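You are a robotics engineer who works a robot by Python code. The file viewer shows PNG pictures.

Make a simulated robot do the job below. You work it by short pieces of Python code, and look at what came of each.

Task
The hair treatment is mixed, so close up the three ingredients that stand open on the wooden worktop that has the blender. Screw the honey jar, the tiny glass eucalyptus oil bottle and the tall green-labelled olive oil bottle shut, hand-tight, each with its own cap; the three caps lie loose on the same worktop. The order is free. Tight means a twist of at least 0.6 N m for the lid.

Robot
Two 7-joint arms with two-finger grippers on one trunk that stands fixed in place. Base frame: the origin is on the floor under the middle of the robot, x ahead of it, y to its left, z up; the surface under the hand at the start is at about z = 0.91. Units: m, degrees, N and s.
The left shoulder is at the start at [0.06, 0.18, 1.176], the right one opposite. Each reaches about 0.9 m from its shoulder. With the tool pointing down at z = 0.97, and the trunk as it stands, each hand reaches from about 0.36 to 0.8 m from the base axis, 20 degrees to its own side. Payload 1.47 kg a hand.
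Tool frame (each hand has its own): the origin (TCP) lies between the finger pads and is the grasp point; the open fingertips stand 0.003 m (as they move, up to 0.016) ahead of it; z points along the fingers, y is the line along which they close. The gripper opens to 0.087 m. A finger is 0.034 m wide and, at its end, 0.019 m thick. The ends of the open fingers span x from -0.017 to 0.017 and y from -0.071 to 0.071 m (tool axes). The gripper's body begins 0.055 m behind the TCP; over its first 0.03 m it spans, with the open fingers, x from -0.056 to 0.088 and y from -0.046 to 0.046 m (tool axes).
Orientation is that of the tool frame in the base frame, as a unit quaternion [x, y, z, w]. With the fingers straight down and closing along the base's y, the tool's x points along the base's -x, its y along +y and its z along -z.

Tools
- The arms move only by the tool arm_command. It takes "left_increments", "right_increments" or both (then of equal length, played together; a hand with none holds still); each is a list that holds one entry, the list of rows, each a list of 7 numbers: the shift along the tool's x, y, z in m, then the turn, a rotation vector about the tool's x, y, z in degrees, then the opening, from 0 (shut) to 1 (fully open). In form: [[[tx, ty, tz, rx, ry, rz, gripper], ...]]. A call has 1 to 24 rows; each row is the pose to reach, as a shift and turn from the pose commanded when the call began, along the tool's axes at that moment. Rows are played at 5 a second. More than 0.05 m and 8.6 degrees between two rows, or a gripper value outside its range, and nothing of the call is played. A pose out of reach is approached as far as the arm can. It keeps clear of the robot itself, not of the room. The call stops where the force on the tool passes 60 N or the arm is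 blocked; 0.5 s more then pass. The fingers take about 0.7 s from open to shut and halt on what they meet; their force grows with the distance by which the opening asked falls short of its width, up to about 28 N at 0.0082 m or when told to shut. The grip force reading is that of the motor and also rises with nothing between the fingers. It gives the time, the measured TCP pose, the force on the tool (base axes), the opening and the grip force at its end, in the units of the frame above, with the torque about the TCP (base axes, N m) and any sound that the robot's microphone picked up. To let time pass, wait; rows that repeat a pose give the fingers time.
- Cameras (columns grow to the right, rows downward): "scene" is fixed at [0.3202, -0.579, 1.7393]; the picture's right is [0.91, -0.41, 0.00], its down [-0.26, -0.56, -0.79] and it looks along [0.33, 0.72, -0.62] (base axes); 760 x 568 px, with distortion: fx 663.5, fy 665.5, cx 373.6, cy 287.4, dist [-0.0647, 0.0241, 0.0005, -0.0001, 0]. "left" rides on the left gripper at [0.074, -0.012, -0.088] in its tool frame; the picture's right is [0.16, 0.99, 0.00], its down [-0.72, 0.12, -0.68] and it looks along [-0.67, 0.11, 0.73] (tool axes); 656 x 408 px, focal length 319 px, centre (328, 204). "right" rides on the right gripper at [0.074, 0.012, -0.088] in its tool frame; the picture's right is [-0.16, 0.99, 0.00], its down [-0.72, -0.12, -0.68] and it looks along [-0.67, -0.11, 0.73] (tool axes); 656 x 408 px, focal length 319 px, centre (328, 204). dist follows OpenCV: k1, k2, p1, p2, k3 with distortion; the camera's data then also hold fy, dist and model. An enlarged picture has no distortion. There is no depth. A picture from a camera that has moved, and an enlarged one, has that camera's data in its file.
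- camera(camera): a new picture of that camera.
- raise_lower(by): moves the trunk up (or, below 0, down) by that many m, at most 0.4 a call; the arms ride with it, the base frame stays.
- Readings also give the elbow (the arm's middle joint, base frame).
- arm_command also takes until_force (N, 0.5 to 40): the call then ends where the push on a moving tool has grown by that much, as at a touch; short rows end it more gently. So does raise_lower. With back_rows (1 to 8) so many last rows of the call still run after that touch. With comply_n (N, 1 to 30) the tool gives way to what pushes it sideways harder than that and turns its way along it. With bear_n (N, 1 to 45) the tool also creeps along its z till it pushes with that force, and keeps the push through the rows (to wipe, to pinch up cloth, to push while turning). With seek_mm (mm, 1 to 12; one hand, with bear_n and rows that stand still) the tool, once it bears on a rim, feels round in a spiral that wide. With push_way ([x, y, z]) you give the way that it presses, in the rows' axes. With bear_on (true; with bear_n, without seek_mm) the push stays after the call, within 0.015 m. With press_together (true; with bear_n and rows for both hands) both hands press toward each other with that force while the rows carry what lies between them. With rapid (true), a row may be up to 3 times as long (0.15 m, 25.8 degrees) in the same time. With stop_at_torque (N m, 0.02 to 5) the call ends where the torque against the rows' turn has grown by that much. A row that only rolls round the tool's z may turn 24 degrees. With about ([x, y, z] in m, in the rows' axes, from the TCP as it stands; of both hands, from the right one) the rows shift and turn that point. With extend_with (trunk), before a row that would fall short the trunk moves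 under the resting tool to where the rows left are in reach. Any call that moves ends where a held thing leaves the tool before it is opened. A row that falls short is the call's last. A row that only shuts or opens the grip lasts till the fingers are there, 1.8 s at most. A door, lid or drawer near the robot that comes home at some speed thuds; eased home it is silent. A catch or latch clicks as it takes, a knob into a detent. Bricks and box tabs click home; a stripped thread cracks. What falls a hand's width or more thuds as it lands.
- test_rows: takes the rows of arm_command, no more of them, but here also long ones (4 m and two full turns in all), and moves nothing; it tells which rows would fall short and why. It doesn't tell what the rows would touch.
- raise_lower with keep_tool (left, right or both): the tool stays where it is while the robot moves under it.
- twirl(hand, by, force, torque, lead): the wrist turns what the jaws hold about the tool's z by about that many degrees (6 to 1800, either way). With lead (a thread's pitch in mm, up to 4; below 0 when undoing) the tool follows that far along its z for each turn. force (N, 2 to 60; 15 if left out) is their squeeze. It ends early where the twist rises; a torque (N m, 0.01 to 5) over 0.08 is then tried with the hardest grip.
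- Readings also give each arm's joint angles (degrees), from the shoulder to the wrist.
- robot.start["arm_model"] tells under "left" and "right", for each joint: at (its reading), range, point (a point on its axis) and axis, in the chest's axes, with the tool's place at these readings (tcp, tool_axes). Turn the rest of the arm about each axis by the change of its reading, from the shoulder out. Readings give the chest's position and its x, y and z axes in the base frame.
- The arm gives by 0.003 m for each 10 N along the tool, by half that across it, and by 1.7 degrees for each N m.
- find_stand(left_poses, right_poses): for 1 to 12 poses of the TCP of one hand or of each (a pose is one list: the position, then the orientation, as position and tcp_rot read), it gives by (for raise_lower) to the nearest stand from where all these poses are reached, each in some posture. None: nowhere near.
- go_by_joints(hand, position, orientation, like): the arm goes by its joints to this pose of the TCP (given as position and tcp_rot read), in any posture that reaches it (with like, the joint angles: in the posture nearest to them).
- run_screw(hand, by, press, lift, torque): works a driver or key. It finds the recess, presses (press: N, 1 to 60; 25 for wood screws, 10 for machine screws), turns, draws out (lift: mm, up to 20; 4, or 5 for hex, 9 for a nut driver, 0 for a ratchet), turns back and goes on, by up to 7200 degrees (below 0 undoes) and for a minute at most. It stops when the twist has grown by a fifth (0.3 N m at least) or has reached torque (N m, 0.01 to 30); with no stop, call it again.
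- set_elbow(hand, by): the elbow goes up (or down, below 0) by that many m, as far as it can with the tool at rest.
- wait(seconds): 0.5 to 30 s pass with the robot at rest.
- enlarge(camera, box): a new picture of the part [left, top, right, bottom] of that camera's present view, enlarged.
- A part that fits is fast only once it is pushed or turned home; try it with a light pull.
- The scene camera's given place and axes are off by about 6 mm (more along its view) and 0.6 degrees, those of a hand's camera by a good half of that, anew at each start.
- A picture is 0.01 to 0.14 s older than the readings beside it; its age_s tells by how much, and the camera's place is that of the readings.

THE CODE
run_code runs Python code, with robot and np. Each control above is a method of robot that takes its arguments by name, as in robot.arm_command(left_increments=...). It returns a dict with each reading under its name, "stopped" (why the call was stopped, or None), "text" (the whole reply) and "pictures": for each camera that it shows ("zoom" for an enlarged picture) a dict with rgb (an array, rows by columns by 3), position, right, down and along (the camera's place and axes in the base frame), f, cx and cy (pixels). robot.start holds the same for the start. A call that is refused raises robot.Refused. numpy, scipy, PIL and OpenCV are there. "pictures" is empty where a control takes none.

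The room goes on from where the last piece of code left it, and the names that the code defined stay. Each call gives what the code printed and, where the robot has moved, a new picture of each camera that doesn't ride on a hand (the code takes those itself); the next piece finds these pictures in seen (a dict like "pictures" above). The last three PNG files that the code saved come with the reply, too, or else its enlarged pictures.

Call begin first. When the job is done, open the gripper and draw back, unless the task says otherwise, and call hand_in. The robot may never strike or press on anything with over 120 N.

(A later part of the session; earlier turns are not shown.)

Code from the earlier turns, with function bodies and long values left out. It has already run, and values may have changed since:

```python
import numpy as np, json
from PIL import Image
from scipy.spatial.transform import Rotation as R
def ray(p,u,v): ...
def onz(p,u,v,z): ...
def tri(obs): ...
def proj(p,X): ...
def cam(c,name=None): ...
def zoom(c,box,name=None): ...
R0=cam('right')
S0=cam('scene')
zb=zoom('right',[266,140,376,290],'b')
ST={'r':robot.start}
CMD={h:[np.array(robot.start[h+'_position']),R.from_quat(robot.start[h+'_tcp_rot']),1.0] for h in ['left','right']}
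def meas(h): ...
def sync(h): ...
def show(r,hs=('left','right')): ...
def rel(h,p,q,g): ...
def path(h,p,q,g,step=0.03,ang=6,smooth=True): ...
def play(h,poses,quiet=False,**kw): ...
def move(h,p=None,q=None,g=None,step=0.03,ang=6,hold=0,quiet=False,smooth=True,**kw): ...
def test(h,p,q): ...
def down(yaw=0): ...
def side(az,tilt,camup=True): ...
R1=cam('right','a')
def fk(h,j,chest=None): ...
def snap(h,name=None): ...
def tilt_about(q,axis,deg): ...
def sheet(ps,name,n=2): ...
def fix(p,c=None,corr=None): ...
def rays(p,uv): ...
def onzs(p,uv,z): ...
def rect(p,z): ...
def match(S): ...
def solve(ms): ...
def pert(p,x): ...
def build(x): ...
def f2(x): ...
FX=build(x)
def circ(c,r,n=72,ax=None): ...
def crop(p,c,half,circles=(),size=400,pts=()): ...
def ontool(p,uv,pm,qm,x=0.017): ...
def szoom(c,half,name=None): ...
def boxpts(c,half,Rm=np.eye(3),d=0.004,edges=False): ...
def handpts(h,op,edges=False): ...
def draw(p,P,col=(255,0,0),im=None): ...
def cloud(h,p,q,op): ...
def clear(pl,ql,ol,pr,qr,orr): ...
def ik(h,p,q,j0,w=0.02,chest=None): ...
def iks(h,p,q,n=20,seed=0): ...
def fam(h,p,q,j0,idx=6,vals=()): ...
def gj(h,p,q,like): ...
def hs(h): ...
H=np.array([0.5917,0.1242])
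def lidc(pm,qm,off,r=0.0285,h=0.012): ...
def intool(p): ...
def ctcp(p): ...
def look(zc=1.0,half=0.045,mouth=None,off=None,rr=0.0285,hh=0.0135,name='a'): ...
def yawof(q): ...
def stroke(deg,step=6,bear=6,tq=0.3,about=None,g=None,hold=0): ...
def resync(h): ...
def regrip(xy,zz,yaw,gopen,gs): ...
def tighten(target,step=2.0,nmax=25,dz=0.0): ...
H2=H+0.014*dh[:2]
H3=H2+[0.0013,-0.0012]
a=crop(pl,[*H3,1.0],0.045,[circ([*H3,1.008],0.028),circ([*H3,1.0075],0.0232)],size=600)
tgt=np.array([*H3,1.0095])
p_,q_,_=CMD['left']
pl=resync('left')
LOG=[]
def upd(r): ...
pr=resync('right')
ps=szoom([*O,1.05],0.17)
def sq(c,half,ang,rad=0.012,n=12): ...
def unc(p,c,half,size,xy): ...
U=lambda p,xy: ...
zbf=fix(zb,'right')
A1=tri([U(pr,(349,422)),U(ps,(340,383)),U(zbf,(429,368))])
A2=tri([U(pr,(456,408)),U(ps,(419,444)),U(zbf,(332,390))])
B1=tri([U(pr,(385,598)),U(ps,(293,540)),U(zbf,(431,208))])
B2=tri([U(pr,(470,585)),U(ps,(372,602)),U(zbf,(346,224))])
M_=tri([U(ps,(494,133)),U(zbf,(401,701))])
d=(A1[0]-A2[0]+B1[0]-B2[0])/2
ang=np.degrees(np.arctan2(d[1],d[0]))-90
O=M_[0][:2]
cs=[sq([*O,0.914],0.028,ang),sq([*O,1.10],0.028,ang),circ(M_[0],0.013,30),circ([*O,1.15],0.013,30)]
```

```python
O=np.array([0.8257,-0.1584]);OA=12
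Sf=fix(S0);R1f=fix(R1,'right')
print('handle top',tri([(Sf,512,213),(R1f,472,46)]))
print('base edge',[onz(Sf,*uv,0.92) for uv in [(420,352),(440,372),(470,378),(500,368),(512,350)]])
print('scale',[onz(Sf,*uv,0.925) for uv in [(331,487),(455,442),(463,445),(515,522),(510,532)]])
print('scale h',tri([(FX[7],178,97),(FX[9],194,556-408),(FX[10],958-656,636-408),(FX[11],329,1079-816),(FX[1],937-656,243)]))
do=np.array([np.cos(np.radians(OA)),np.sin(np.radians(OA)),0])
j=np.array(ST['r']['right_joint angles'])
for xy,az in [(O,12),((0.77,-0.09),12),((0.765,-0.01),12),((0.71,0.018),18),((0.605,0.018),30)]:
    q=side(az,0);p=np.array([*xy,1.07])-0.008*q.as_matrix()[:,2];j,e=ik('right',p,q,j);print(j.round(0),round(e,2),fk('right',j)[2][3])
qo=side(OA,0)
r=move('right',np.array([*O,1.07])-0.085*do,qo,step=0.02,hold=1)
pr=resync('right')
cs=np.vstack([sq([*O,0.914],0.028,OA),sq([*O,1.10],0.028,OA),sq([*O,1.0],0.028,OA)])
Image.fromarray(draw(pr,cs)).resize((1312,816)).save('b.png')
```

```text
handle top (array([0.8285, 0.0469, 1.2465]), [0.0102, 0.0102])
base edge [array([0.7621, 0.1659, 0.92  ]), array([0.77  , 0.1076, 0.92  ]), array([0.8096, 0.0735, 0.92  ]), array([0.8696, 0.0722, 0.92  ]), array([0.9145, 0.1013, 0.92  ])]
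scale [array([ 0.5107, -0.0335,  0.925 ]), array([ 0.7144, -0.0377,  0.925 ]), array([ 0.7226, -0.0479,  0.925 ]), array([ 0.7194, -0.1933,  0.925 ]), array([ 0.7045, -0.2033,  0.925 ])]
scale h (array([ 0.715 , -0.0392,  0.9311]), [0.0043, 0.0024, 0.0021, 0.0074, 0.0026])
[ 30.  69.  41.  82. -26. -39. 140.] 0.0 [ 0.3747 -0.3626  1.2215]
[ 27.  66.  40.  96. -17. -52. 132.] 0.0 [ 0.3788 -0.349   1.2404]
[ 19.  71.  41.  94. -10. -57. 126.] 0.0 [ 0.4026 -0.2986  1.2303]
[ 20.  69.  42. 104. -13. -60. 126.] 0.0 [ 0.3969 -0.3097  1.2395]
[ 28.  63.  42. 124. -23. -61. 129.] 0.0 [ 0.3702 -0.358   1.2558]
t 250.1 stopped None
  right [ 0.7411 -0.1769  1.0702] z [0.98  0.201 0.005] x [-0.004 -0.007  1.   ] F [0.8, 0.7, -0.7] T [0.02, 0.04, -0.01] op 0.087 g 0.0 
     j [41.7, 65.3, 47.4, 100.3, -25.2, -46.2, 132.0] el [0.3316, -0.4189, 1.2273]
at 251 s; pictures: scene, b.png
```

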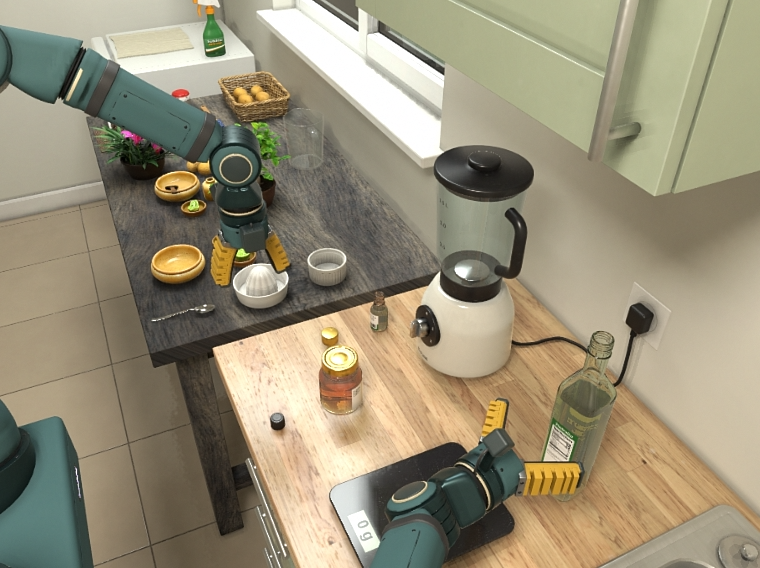

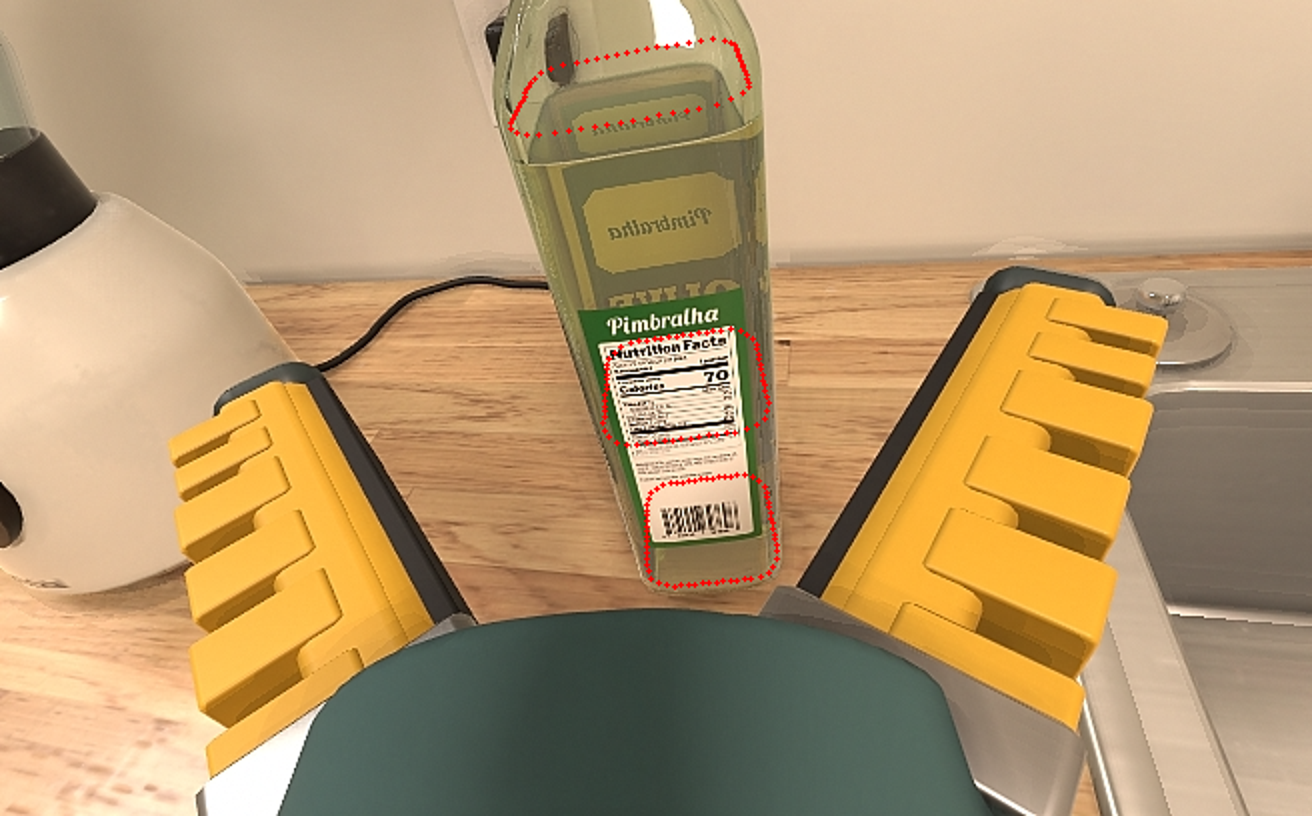

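```python
tg=np.array([*O,1.065])-0.012*do
r=move('right',tg,qo,step=0.008,until_force=4,hold=1)
r=play('right',[(tg,qo,g) for g in (0.9,0.82,0.76,0.72,0.68,0.64,0.6,0.55,0.45,0.45,0.45)])
pr0=hs('right')
r=move('right',tg+[0,0,0.007],step=0.0015,hold=3)
pr=hs('right');ps=szoom([*O,1.05],0.17,'b')
sheet([pr0,pr],'a')
```

```text
t 254.1 stopped None
  right [ 0.8139 -0.1599  1.0657] z [ 0.977  0.212 -0.   ] x [-0.     0.001  1.   ] F [0.6, 0.0, 0.6] T [-0.01, -0.02, 0.02] op 0.087 g 0.0 
     j [34.2, 72.1, 47.8, 82.0, -26.9, -36.7, 133.4] el [0.3711, -0.3732, 1.1966]
t 257.0 stopped None
  right [ 0.814  -0.1598  1.0658] z [0.977 0.212 0.001] x [-0.002  0.001  1.   ] F [2.2, -1.2, 1.3] T [-0.02, -0.1, 0.03] op 0.0607 g 25.7 
     j [34.2, 72.3, 47.8, 81.9, -27.1, -36.9, 133.4] el [0.3711, -0.3732, 1.1966]
t 259.6 stopped None
  right [ 0.8149 -0.1619  1.0727] z [ 0.977  0.212 -0.003] x [0.003 0.002 1.   ] F [0.0, 0.2, -7.4] T [-0.05, 0.07, -0.02] op 0.0607 g 25.2 
     j [34.1, 71.2, 47.9, 82.4, -25.7, -36.5, 132.9] el [0.3678, -0.3759, 1.2039]
at 260 s; pictures: scene, b.png, a.png
```

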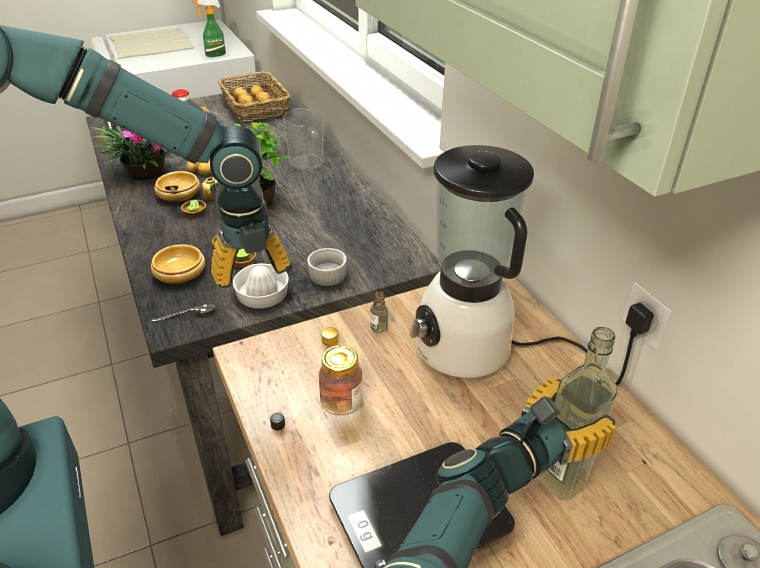

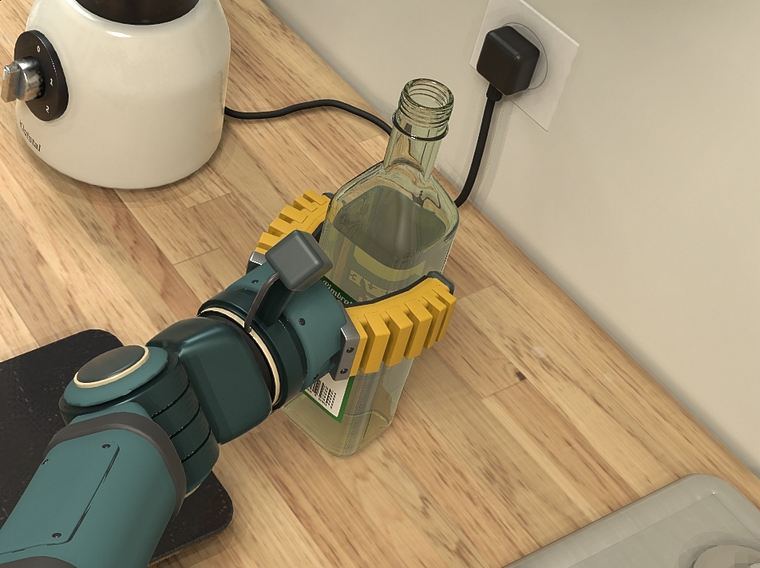

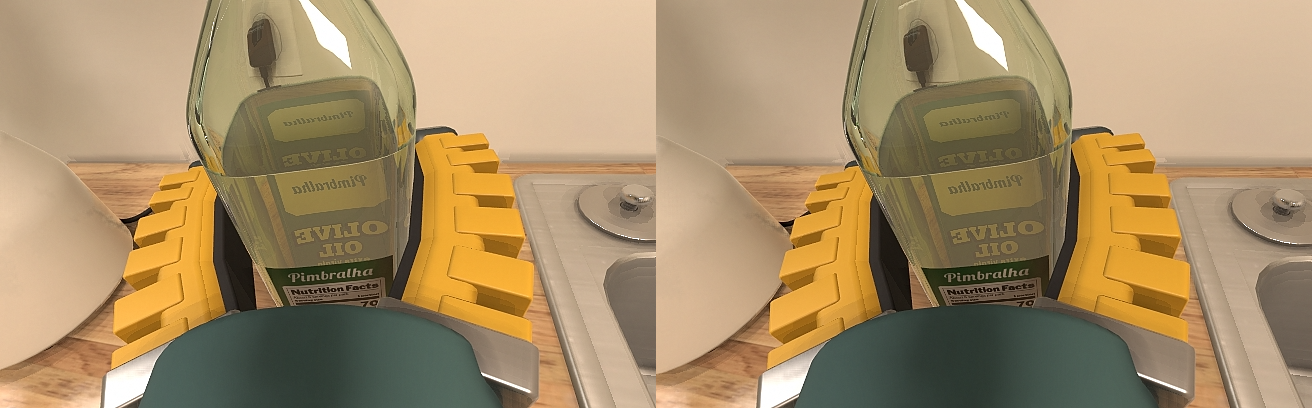

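```python
ZO=1.071
def carry(xy,az,**kw):
    q=side(az,0);p=np.array([*xy,ZO])-0.012*q.as_matrix()[:,2]
    r=move('right',p,q,step=0.007,ang=2,**kw)
    ok=(not r['stopped']) and 0.055<r['right_opening']<0.065 and r['right_wrist_force'][2]<-5
    if not ok: raise RuntimeError('check')
carry((0.79,-0.09),12);carry((0.785,-0.003),12);carry((0.735,0.028),14)
szoom([0.72,0.03,1.0],0.17,'b');
```

```text
t 263.9 stopped None
  right [ 0.7788 -0.0931  1.0721] z [ 0.978  0.21  -0.003] x [0.003 0.002 1.   ] F [0.5, -0.1, -8.5] T [0.01, 0.06, 0.0] op 0.0607 g 26.4 
     j [29.4, 69.5, 45.8, 91.9, -17.0, -47.3, 127.1] el [0.379, -0.3522, 1.2156]
t 267.1 stopped None
  right [ 0.7746 -0.0057  1.072 ] z [ 0.978  0.21  -0.003] x [0.003 0.002 1.   ] F [0.5, -0.1, -7.9] T [-0.02, 0.06, 0.0] op 0.0607 g 26.3 
     j [20.2, 74.4, 45.3, 89.2, -11.1, -53.5, 121.9] el [0.4058, -0.2968, 1.2114]
t 269.6 stopped None
  right [0.7238 0.0241 1.0707] z [ 0.97   0.244 -0.006] x [0.006 0.001 1.   ] F [0.1, -1.1, -8.3] T [-0.06, 0.08, 0.01] op 0.0607 g 25.8 
     j [20.3, 73.6, 46.0, 99.0, -10.1, -60.9, 119.9] el [0.4016, -0.2994, 1.216]
at 270 s; pictures: scene, b.png
```

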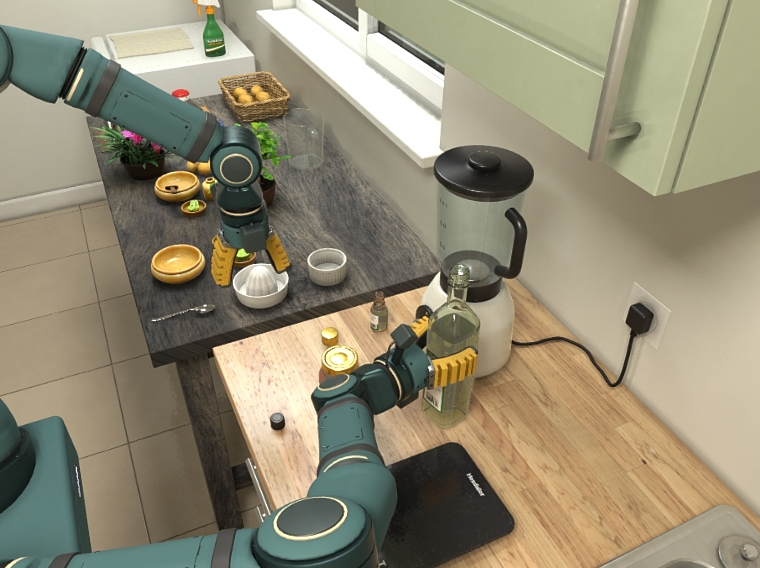

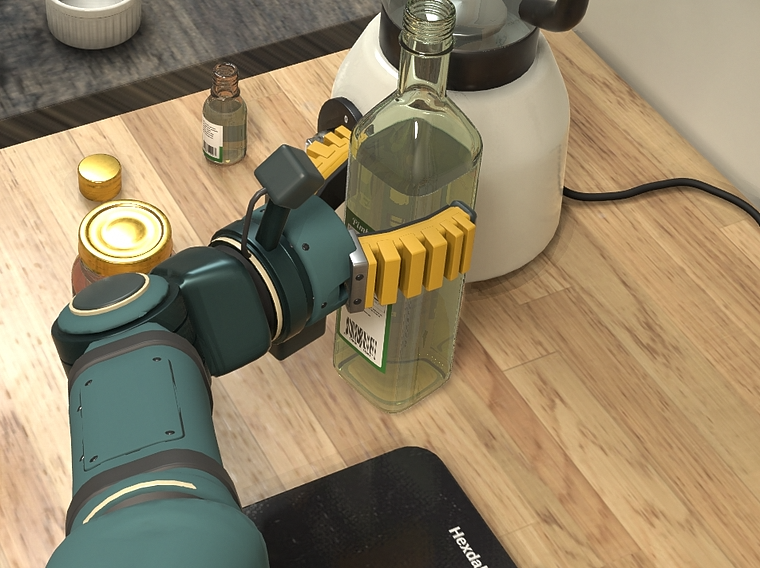

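```python
carry((0.612,0.022),30)
p_,q_,_=CMD['right']
r=move('right',p_-[0,0,0.004],step=0.001,hold=2)
for k in range(6):
    r=move('right',CMD['right'][0]-[0,0,0.001],hold=2,quiet=True);print(r['right_position'],r['right_wrist_force'],r['right_torque'])
    if r['right_wrist_force'][2]>-1.0: break
O2=np.array([0.612,0.022])
ps=szoom([*O2,1.05],0.17)
cs=[sq([*O2,0.913],0.0305,30),circ([*O2,1.197],0.013,30)]
Image.fromarray(draw(ps,np.vstack(cs))).save('b.png')
```

```text
t 274.0 stopped None
  right [0.6013 0.015  1.0719] z [0.863 0.505 0.002] x [-0.001 -0.003  1.   ] F [-0.2, 0.1, -7.5] T [-0.06, 0.07, -0.03] op 0.0607 g 26.0 
     j [31.5, 65.8, 46.3, 123.1, -23.0, -58.8, 124.6] el [0.3663, -0.371, 1.2362]
t 275.9 stopped None
  right [0.602  0.0157 1.0682] z [0.866 0.5   0.001] x [ 0.001 -0.003  1.   ] F [1.2, -0.3, -7.9] T [-0.04, 0.05, 0.02] op 0.0607 g 25.8 
     j [31.6, 66.5, 45.9, 122.9, -23.6, -59.0, 124.5] el [0.366, -0.3694, 1.2325]
[0.6014, 0.0156, 1.0663] [0.4, 0.4, -7.9] [-0.04, 0.07, 0.02]
[0.6016, 0.0148, 1.0656] [-0.1, -1.4, -7.9] [-0.03, 0.07, 0.01]
[0.6021, 0.0147, 1.0654] [-0.2, 0.1, -6.7] [-0.08, 0.1, 0.05]
[0.6017, 0.0148, 1.0654] [1.0, 0.7, -1.6] [-0.11, -0.02, 0.01]
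[0.6019, 0.0151, 1.0653] [-0.3, 0.2, 2.4] [-0.03, 0.07, 0.02]
at 279 s; pictures: scene, b.png
```

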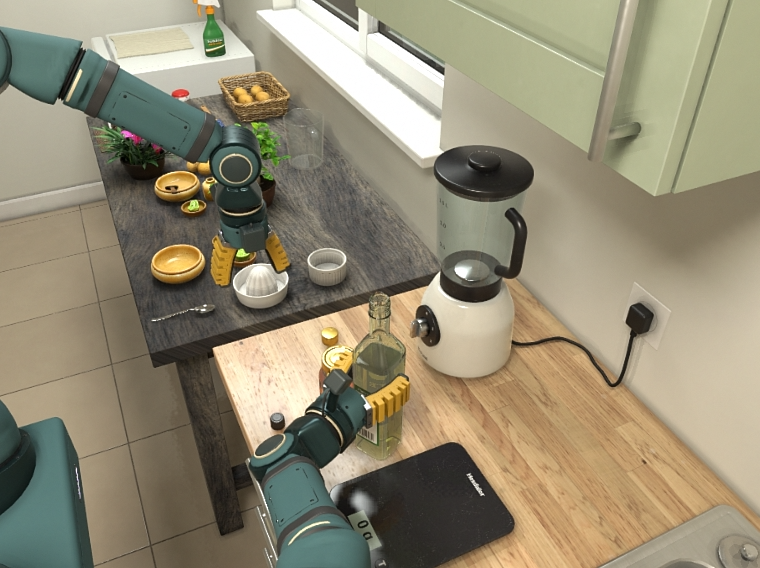

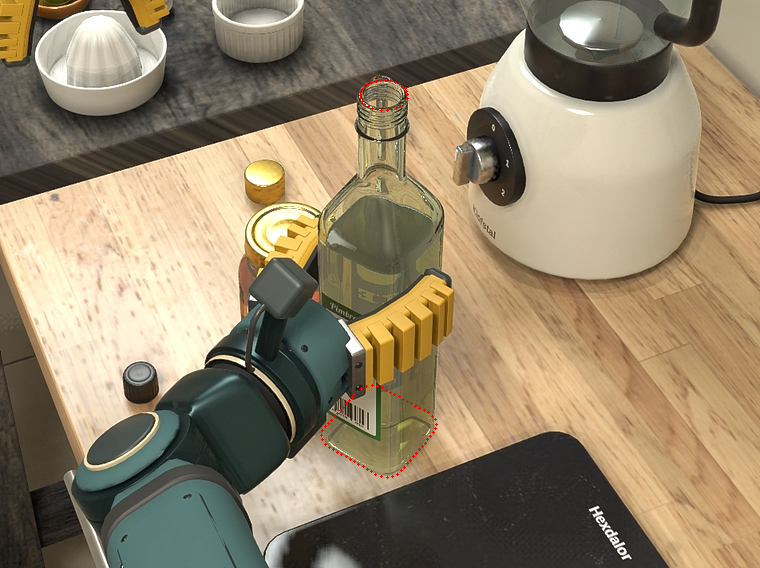

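```python
move('left',[0.52,0.2,1.26],down(-60),g=0.55,quiet=True)
V=[]
for yaw in (-60,30):
    r=move('left',[*O2,1.255],down(yaw),quiet=True,hold=1);V.append(resync('left'))
show(r)
V.append(szoom([*O2,1.19],0.04))
cs=[circ([*O2,1.197],0.0125,36),circ([*O2,1.176],0.015,36)]
sheet([crop(p,[*O2,1.19],0.028,cs,size=600) for p in V],'a',3)
```

```text
t 287.9 stopped None
  left [0.6115 0.0223 1.2554] z [ 0.002  0.001 -1.   ] x [-0.865 -0.502 -0.002] F [-0.5, 0.4, -0.3] T [-0.01, 0.01, 0.01] op 0.0492 g 3.7 
     j [-27.9, 41.2, -8.0, 63.3, -13.5, 83.4, 54.1] el [0.2991, 0.1527, 1.4472]
  right [0.6015 0.0148 1.0654] z [0.864 0.504 0.004] x [-0.004 -0.002  1.   ] F [1.5, 0.8, 3.4] T [0.01, 0.03, -0.01] op 0.0607 g 26.0 
     j [31.1, 66.7, 44.9, 122.4, -24.4, -59.4, 125.2] el [0.369, -0.365, 1.2361]
at 288 s; pictures: scene, a.png
```

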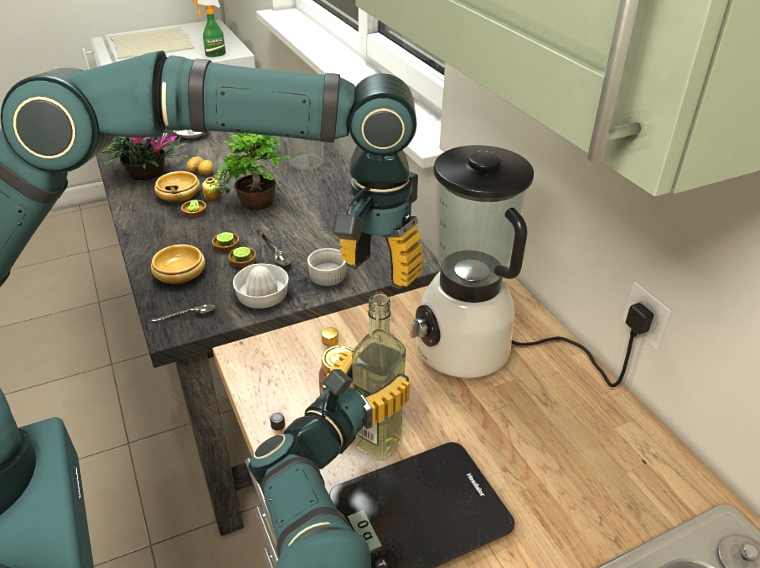

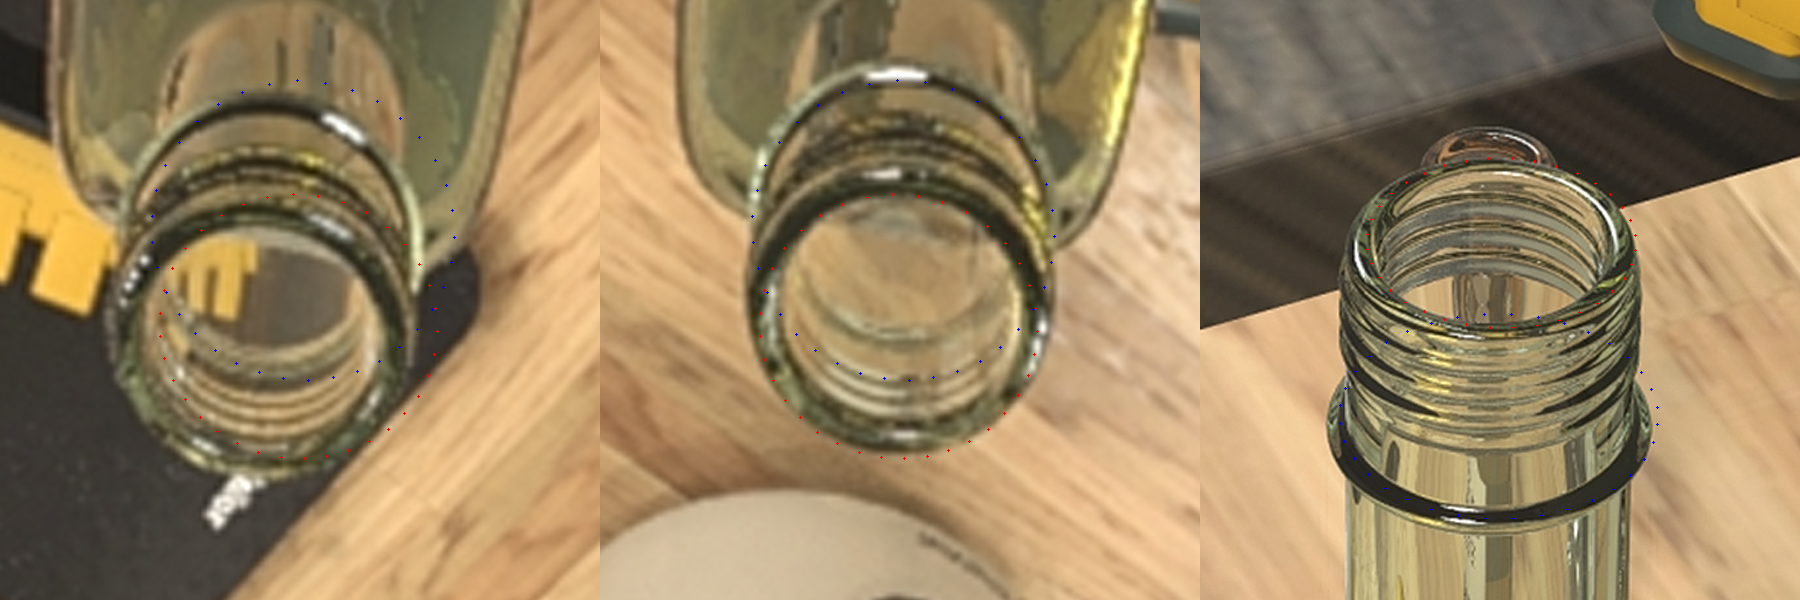

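```python
U=lambda p,xy: unc(p,[*O2,1.19],0.028,600,xy)
print(tri([U(V[0],(262,338)),U(V[1],(298,313))]))
print(tri([U(V[0],(262,338)),U(V[1],(298,313)),U(V[2],(292,246))]))
MO=tri([U(V[0],(262,338)),U(V[1],(298,313))])[0]
G=np.array([0.6305,0.2708])
move('left',[0.58,0.24,1.255],down(0),quiet=True)
move('left',[*G,1.06],down(0),quiet=True)
W=[]
for yaw in (0,-90):
    r=move('left',[*G,1.0 if yaw==0 else 0.975],down(yaw),quiet=True,hold=1);W.append(resync('left'))
show(r,('left',));print(CMD['left'][0],ctcp(W[1])[0])
cs=[circ([*G,0.911],0.015,36),circ([*G,0.931],0.015,36)]
sheet([crop(p,[*G,0.925],0.028,cs,size=600) for p in W],'a',2)
```

```text
(array([0.6095, 0.0203, 1.199 ]), [0.0003, 0.0003])
(array([0.6098, 0.0202, 1.1985]), [0.0005, 0.0002, 0.0004])
t 298.9 stopped None
  left [0.6316 0.271  0.9754] z [-0.004  0.004 -1.   ] x [-0.004  1.     0.004] F [-0.1, 0.7, 0.1] T [-0.01, -0.04, 0.01] op 0.0492 g 4.3 
     j [15.1, 48.9, 10.2, 81.8, -35.8, 52.7, -75.4] el [0.3486, 0.3189, 1.349]
[0.6311 0.2715 0.975 ] [0.6306 0.2721 0.9745]
at 299 s; pictures: scene, a.png
```

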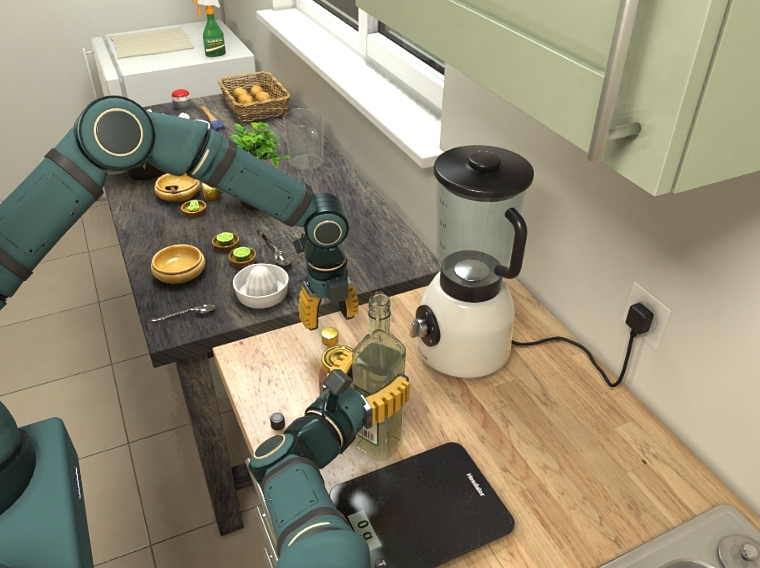

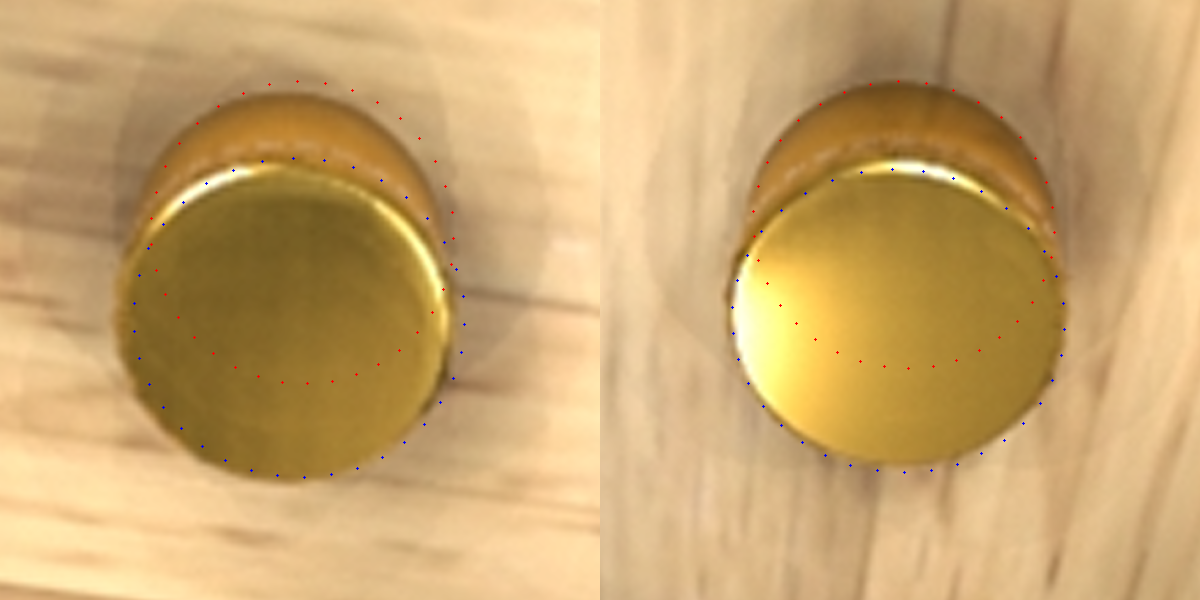

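```python
p_=CMD['left'][0]+[-0.0002,-0.0010,0]
r=move('left',[p_[0],p_[1],0.9295],down(-90),g=0.47,step=0.008,until_force=4,hold=1)
pl=hs('left');print(ctcp(pl)[0])
def toolview(pl,off,rr,hh,half=0.03,size=600):
    off=np.array(off);return crop(intool(pl),[0,0,0.008],half,[circ(off,rr,36),circ(off-[0,0,hh],rr,36)],size=size)
a=toolview(pl,[0,0,0.0185],0.015,0.02)
sheet([a,crop(szoom([*G,0.93],0.04),[*G,0.93],0.04,size=600)],'a',2)
```

```text
t 301.8 stopped None
  left [0.6307 0.2698 0.9288] z [ 0.003 -0.    -1.   ] x [0.003 1.    0.   ] F [-0.2, -0.6, -0.3] T [-0.01, 0.02, -0.03] op 0.0425 g 4.1 
     j [15.8, 53.1, 8.9, 81.7, -37.4, 47.9, -74.8] el [0.3621, 0.3172, 1.3269]
[0.6311 0.2701 0.9304]
at 302 s; pictures: scene, a.png
```

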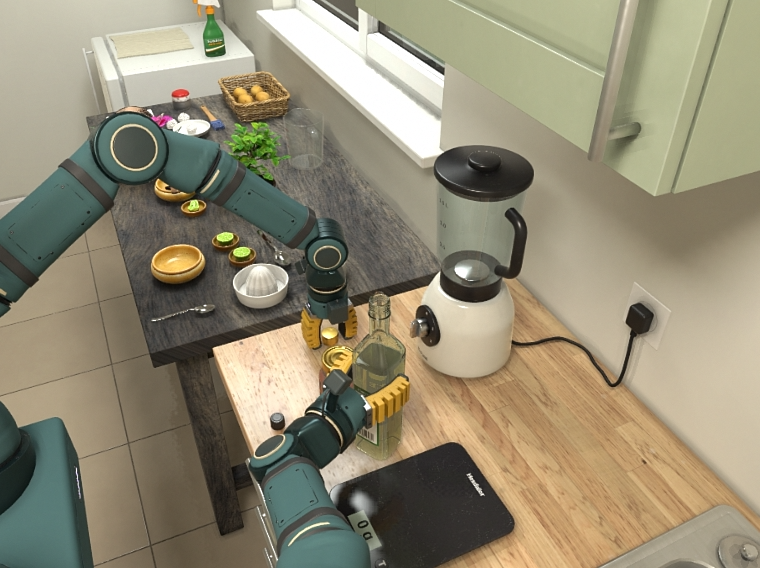

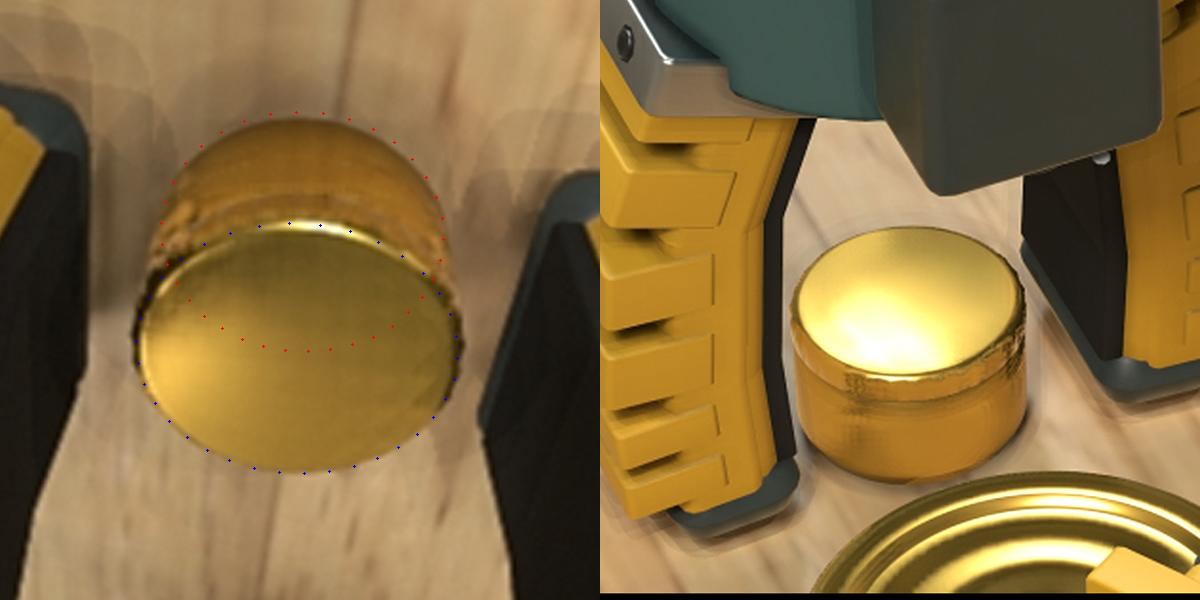

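```python
p_,q_,_=CMD['left']
r=play('left',[(p_,q_,g) for g in (0.42,0.37,0.33,0.29,0.22,0.15,0.15,0.15)])
r=move('left',p_+[0,0,0.03],step=0.008,hold=1)
pl=hs('left');a=toolview(pl,[0,0,0.0185],0.015,0.02)
OFF=np.array([0,0,0.0185])
if 0.02<r['left_opening']<0.036:
    move('left',[0.60,0.25,1.245],down(-30),quiet=True)
    r=move('left',[MO[0],MO[1],1.245],down(90),hold=1)
    pl=resync('left');b=toolview(pl,[0,0,0.0185],0.015,0.02)
    pm,qm=ctcp(pl);print(pm)
    cs=[circ(MO,0.0128,36),circ(MO-[0,0,0.021],0.0152,36)]
    c=crop(pl,MO,0.035,cs,size=600);ps=szoom(MO+[0,0,0.02],0.05)
    sheet([a,b,c,crop(ps,MO+[0,0,0.02],0.045,cs+lidc(pm,qm,OFF,0.015,0.02),size=600)],'a',2)
```

```text
t 304.4 stopped None
  left [0.6311 0.2703 0.9312] z [ 0.006 -0.    -1.   ] x [0.003 1.    0.   ] F [-0.1, -0.7, 2.6] T [0.02, 0.01, -0.01] op 0.0239 g 26.7 
     j [15.8, 52.9, 8.9, 81.7, -37.3, 47.9, -74.8] el [0.3634, 0.3153, 1.3259]
t 305.8 stopped None
  left [0.6295 0.2701 0.9603] z [ 0.006 -0.    -1.   ] x [0.003 1.    0.   ] F [-0.3, 0.7, -0.1] T [0.01, 0.0, 0.05] op 0.0235 g 26.2 
     j [15.3, 50.0, 9.7, 82.3, -36.3, 50.4, -75.3] el [0.3547, 0.3172, 1.3376]
t 314.0 stopped None
  left [0.607  0.0197 1.2463] z [ 0.008  0.    -1.   ] x [ 0.003 -1.     0.   ] F [0.9, -0.9, 0.3] T [-0.03, 0.03, -0.03] op 0.0231 g 30.2 
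     j [-32.3, 40.9, -15.5, 66.4, -9.0, 80.4, 111.8] el [0.2928, 0.1435, 1.4539]
[0.6071 0.0206 1.2457]
at 314 s; pictures: scene, a.png
```

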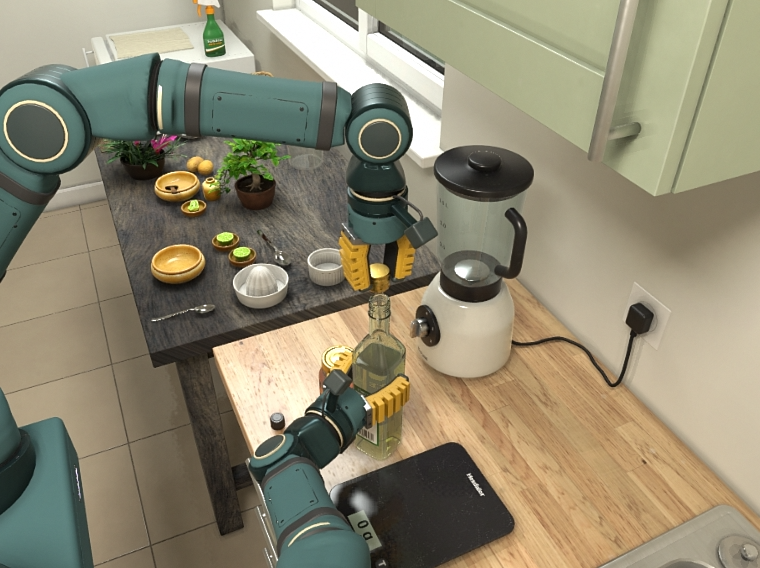

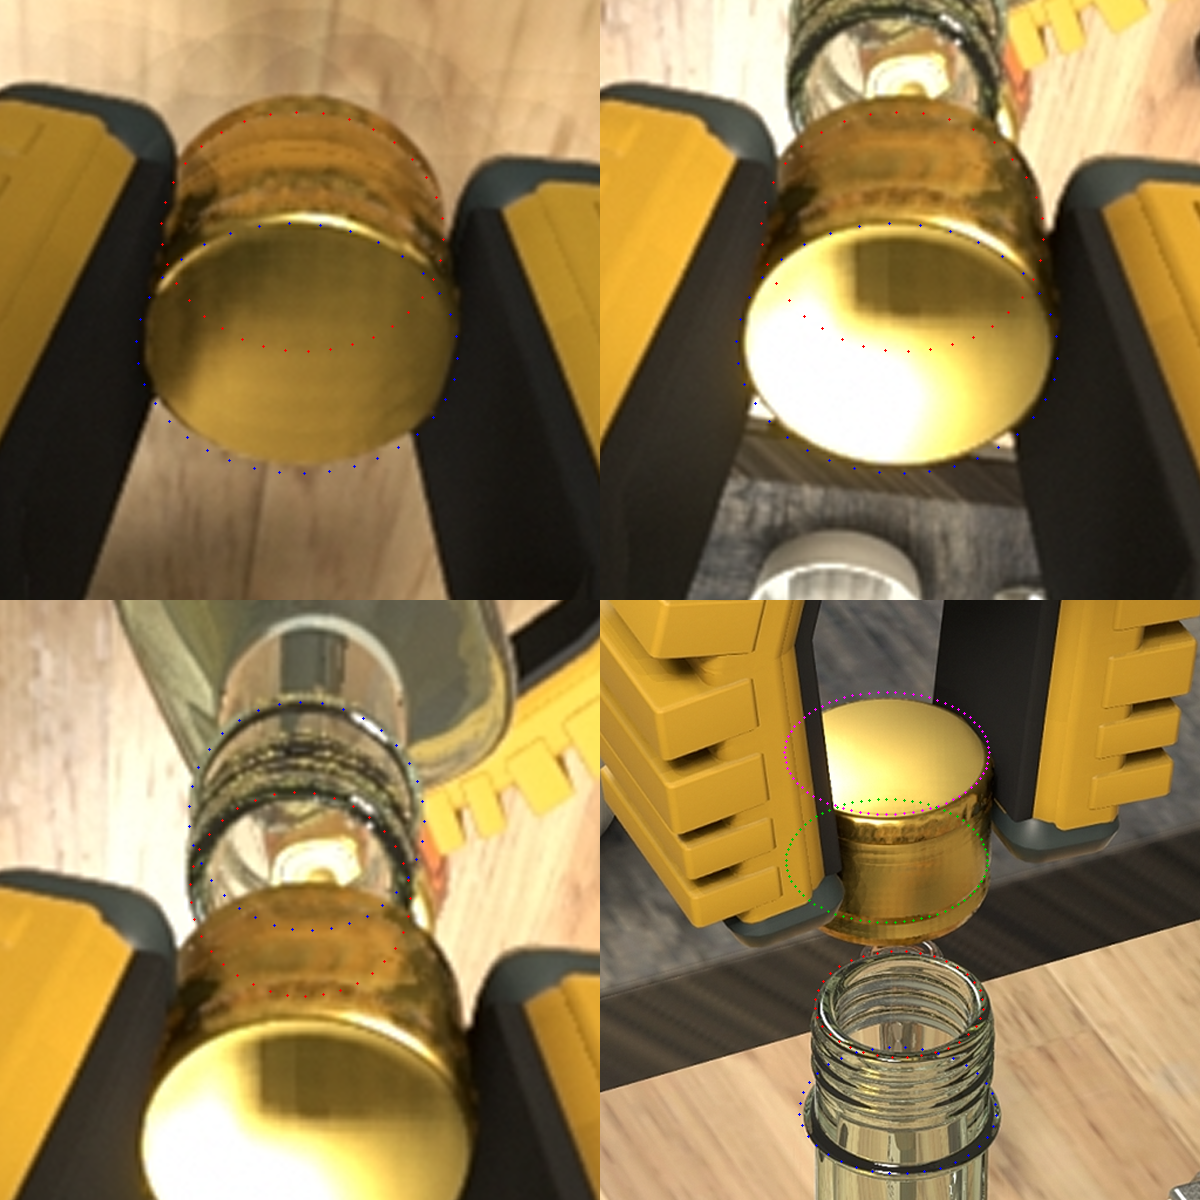

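```python
OFF=np.array([0,0,0.0225])
r=move('left',[MO[0]-0.0003,MO[1],1.228],down(90),step=0.005,hold=2)
pl=hs('left');pm,qm=ctcp(pl);print(pm)
ps=szoom(MO+[0,0,0.01],0.04)
cc=lidc(pm,qm,OFF,0.015,0.022)
cs=[circ(MO,0.0128,36),circ(MO-[0,0,0.022],0.0152,36)]
sheet([crop(pl,MO,0.035,cs+cc,size=700),crop(ps,MO+[0,0,0.005],0.04,cs+cc,size=700)],'a',2)
```

```text
t 316.2 stopped None
  left [0.6091 0.0186 1.2274] z [-0.003 -0.006 -1.   ] x [-0.001 -1.     0.006] F [-0.1, -0.7, 0.5] T [0.0, -0.03, 0.01] op 0.0231 g 29.6 
     j [-31.6, 41.9, -15.4, 67.7, -8.5, 78.6, 111.5] el [0.2959, 0.1375, 1.4507]
[0.609  0.019  1.2285]
at 317 s; pictures: scene, a.png
```

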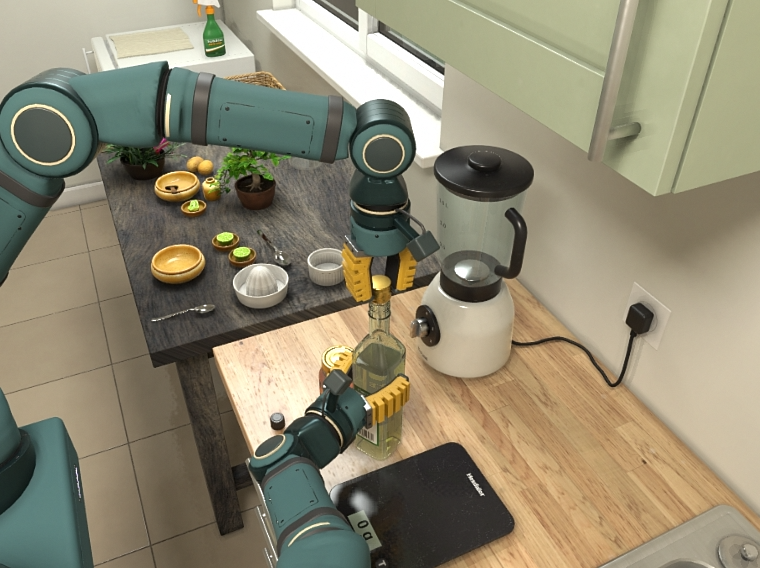

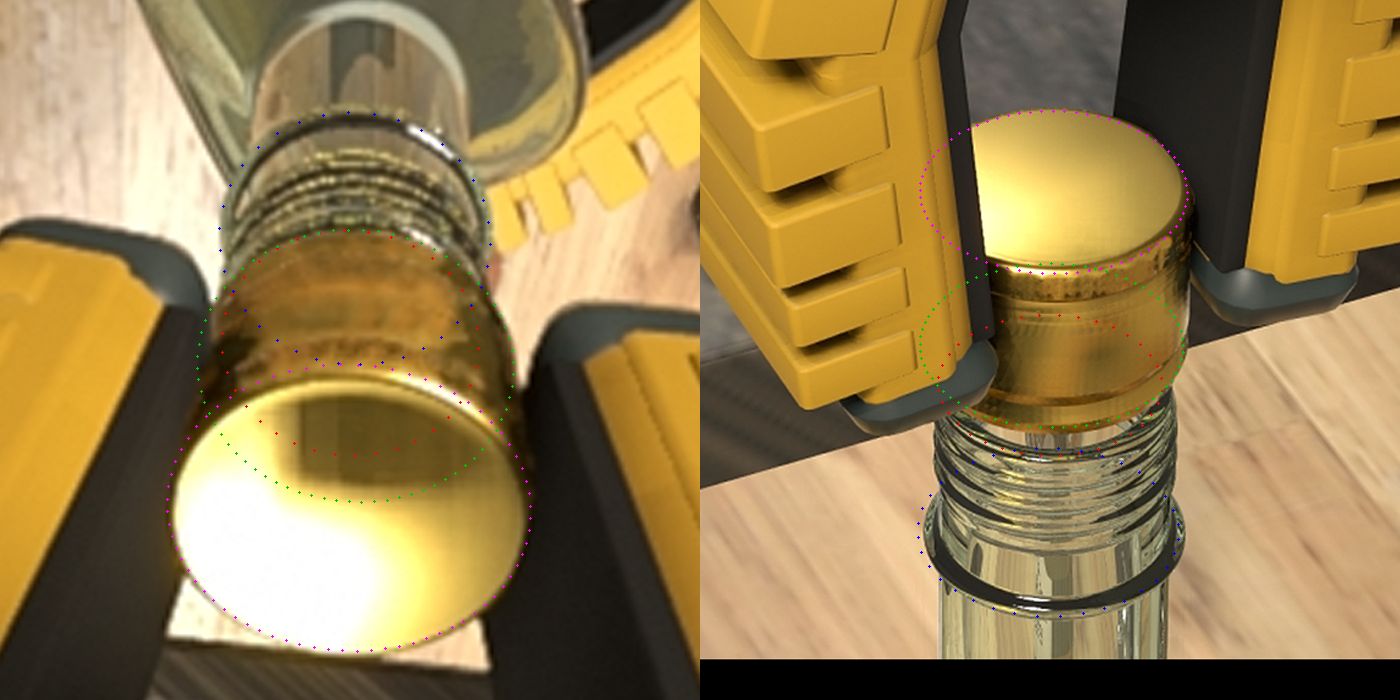

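```python
p_=CMD['left'][0]+[0.0005,0.0014,-0.002]
r=move('left',p_,hold=2)
r=move('left',[p_[0],p_[1],1.200],step=0.0015,until_force=3.5)
def look2(c,rr,hh,cs=(),half=0.035,right=False):
    pl=hs('left');pm,qm=ctcp(pl);show(ST['r']);print('cam',pm,'cap bottom',pm+qm.apply(OFF))
    ps=szoom(c,half*1.2);cc=lidc(pm,qm,OFF,rr,hh)+list(cs)
    ims=[crop(pl,c,half,cc,size=600),crop(ps,c,half,cc,size=600)]
    if right: ims.append(crop(hs('right'),c,half,cc,size=600))
    sheet(ims,'a',len(ims))
look2(MO,0.015,0.022,[circ(MO-[0,0,0.022],0.0152,36)])
```

```text
t 317.4 stopped None
  left [0.6094 0.0221 1.2265] z [-0.003 -0.006 -1.   ] x [-0.001 -1.     0.006] F [-0.1, -0.1, -0.2] T [-0.01, 0.01, -0.01] op 0.0231 g 30.0 
     j [-31.4, 41.8, -15.4, 68.0, -8.5, 78.2, 111.3] el [0.296, 0.1422, 1.4501]
  !! stopped in row 8 (left hand): the force on the tool changed by as much as was asked; the commanded pose now lies on the row's line, as far along as the tool got err 0.0182 0.4
t 319.6 stopped stopped in row 8 (left hand): the force on the tool changed by as much as was asked; the commanded pose now lies on the row's line, as far along as the tool got
  left [0.6099 0.0213 1.2182] z [-0.003 -0.006 -1.   ] x [-0.001 -1.     0.006] F [-0.4, 0.3, 1.4] T [-0.01, 0.0, 0.01] op 0.0231 g 30.0 
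     j [-31.3, 41.8, -15.5, 69.2, -8.6, 77.1, 111.4] el [0.2919, 0.1408, 1.4507]
t 320.1 stopped None
  left [0.61   0.0214 1.2181] z [-0.003 -0.006 -1.   ] x [-0.001 -1.     0.006] F [0.6, 0.6, 1.0] T [-0.01, -0.03, 0.01] op 0.0231 g 29.9 
     j [-31.3, 41.8, -15.5, 69.2, -8.6, 77.1, 111.4] el [0.2962, 0.1422, 1.4504]
  right [0.6018 0.0148 1.0653] z [0.864 0.504 0.002] x [-0.001 -0.002  1.   ] F [0.4, 0.5, -3.3] T [-0.03, 0.0, 0.03] op 0.0607 g 26.1 
     j [31.1, 66.7, 45.0, 122.5, -24.2, -59.3, 125.2] el [0.369, -0.365, 1.2361]
cam [0.6109 0.0218 1.2195] cap bottom [0.6108 0.0217 1.197 ]
at 320 s; pictures: scene, a.png
```

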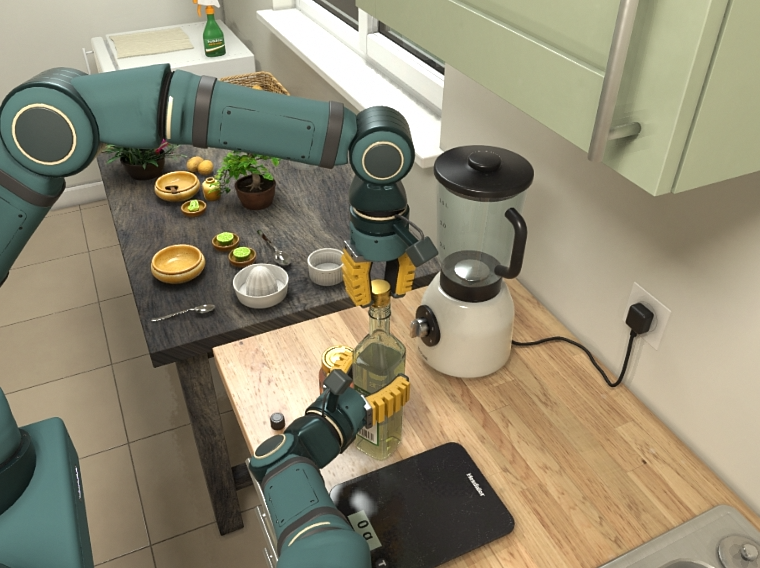

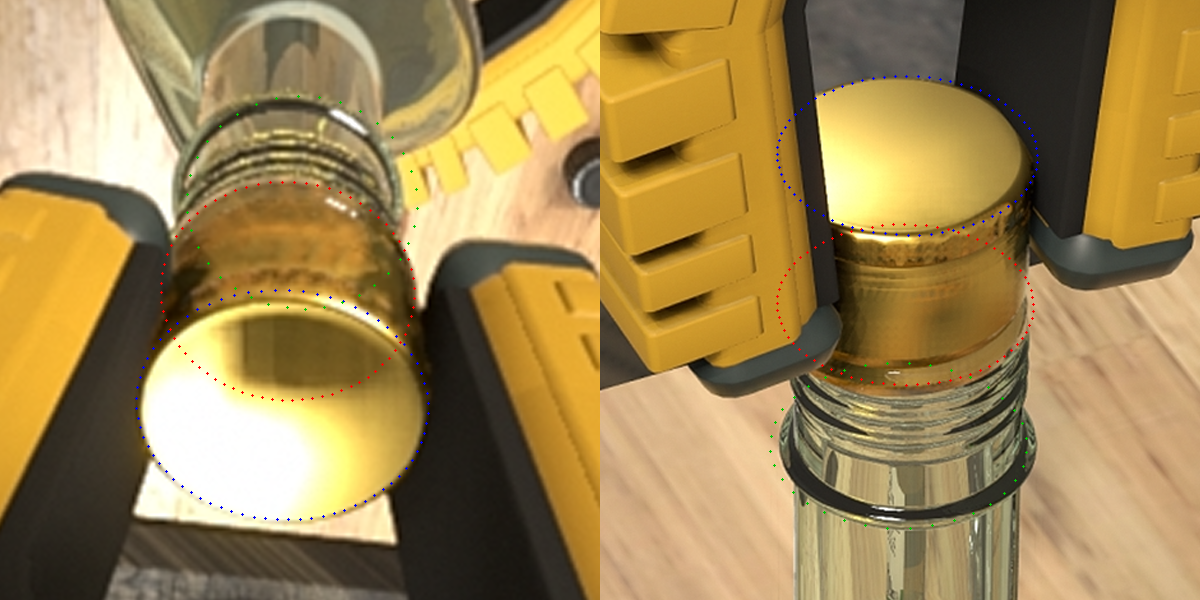

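```python
p_,q_,_=CMD['left']
r=move('left',p_+[0,0,0.002],hold=1,quiet=True)
p_=p_+[0.0002,-0.0012,0.002]
r=move('left',p_,down(90),hold=2)
r=move('left',[p_[0],p_[1],1.200],step=0.001,until_force=3.5)
look2(MO,0.015,0.022,[circ(MO-[0,0,0.022],0.0152,36)])
```

```text
t 321.3 stopped None
  left [0.6105 0.021  1.2208] z [-0.003  0.003 -1.   ] x [-0.    -1.    -0.003] F [-0.4, -1.4, 0.2] T [-0.03, 0.05, -0.03] op 0.0231 g 30.0 
     j [-31.6, 42.1, -15.6, 68.5, -8.9, 77.5, 111.6] el [0.2958, 0.1389, 1.4516]
  !! stopped in row 20 (left hand): the force on the tool changed by as much as was asked; the commanded pose now lies on the row's line, as far along as the tool got err 0.0067 0.1
t 325.9 stopped stopped in row 20 (left hand): the force on the tool changed by as much as was asked; the commanded pose now lies on the row's line, as far along as the tool got
  left [0.6104 0.0204 1.2067] z [-0.001  0.001 -1.   ] x [-0.    -1.    -0.001] F [1.0, -1.4, 1.0] T [-0.11, -0.02, -0.02] op 0.0231 g 30.3 
     j [-31.3, 42.4, -15.7, 70.5, -8.7, 75.2, 111.6] el [0.2986, 0.1382, 1.4475]
t 326.4 stopped None
  left [0.6105 0.0205 1.2067] z [-0.001 -0.001 -1.   ] x [-0.003 -1.     0.001] F [-0.2, -1.4, 1.5] T [-0.04, 0.01, 0.01] op 0.0231 g 30.1 
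     j [-31.3, 42.4, -15.7, 70.5, -8.7, 75.2, 111.6] el [0.2986, 0.1382, 1.4475]
  right [0.6019 0.0149 1.0653] z [0.863 0.505 0.004] x [-0.004 -0.001  1.   ] F [-1.4, 1.5, -4.6] T [-0.04, -0.02, 0.0] op 0.0607 g 25.8 
     j [31.1, 66.7, 45.0, 122.4, -24.4, -59.3, 125.1] el [0.369, -0.365, 1.2361]
cam [0.6103 0.0206 1.2057] cap bottom [0.6102 0.0206 1.1832]
at 326 s; pictures: scene, a.png
```

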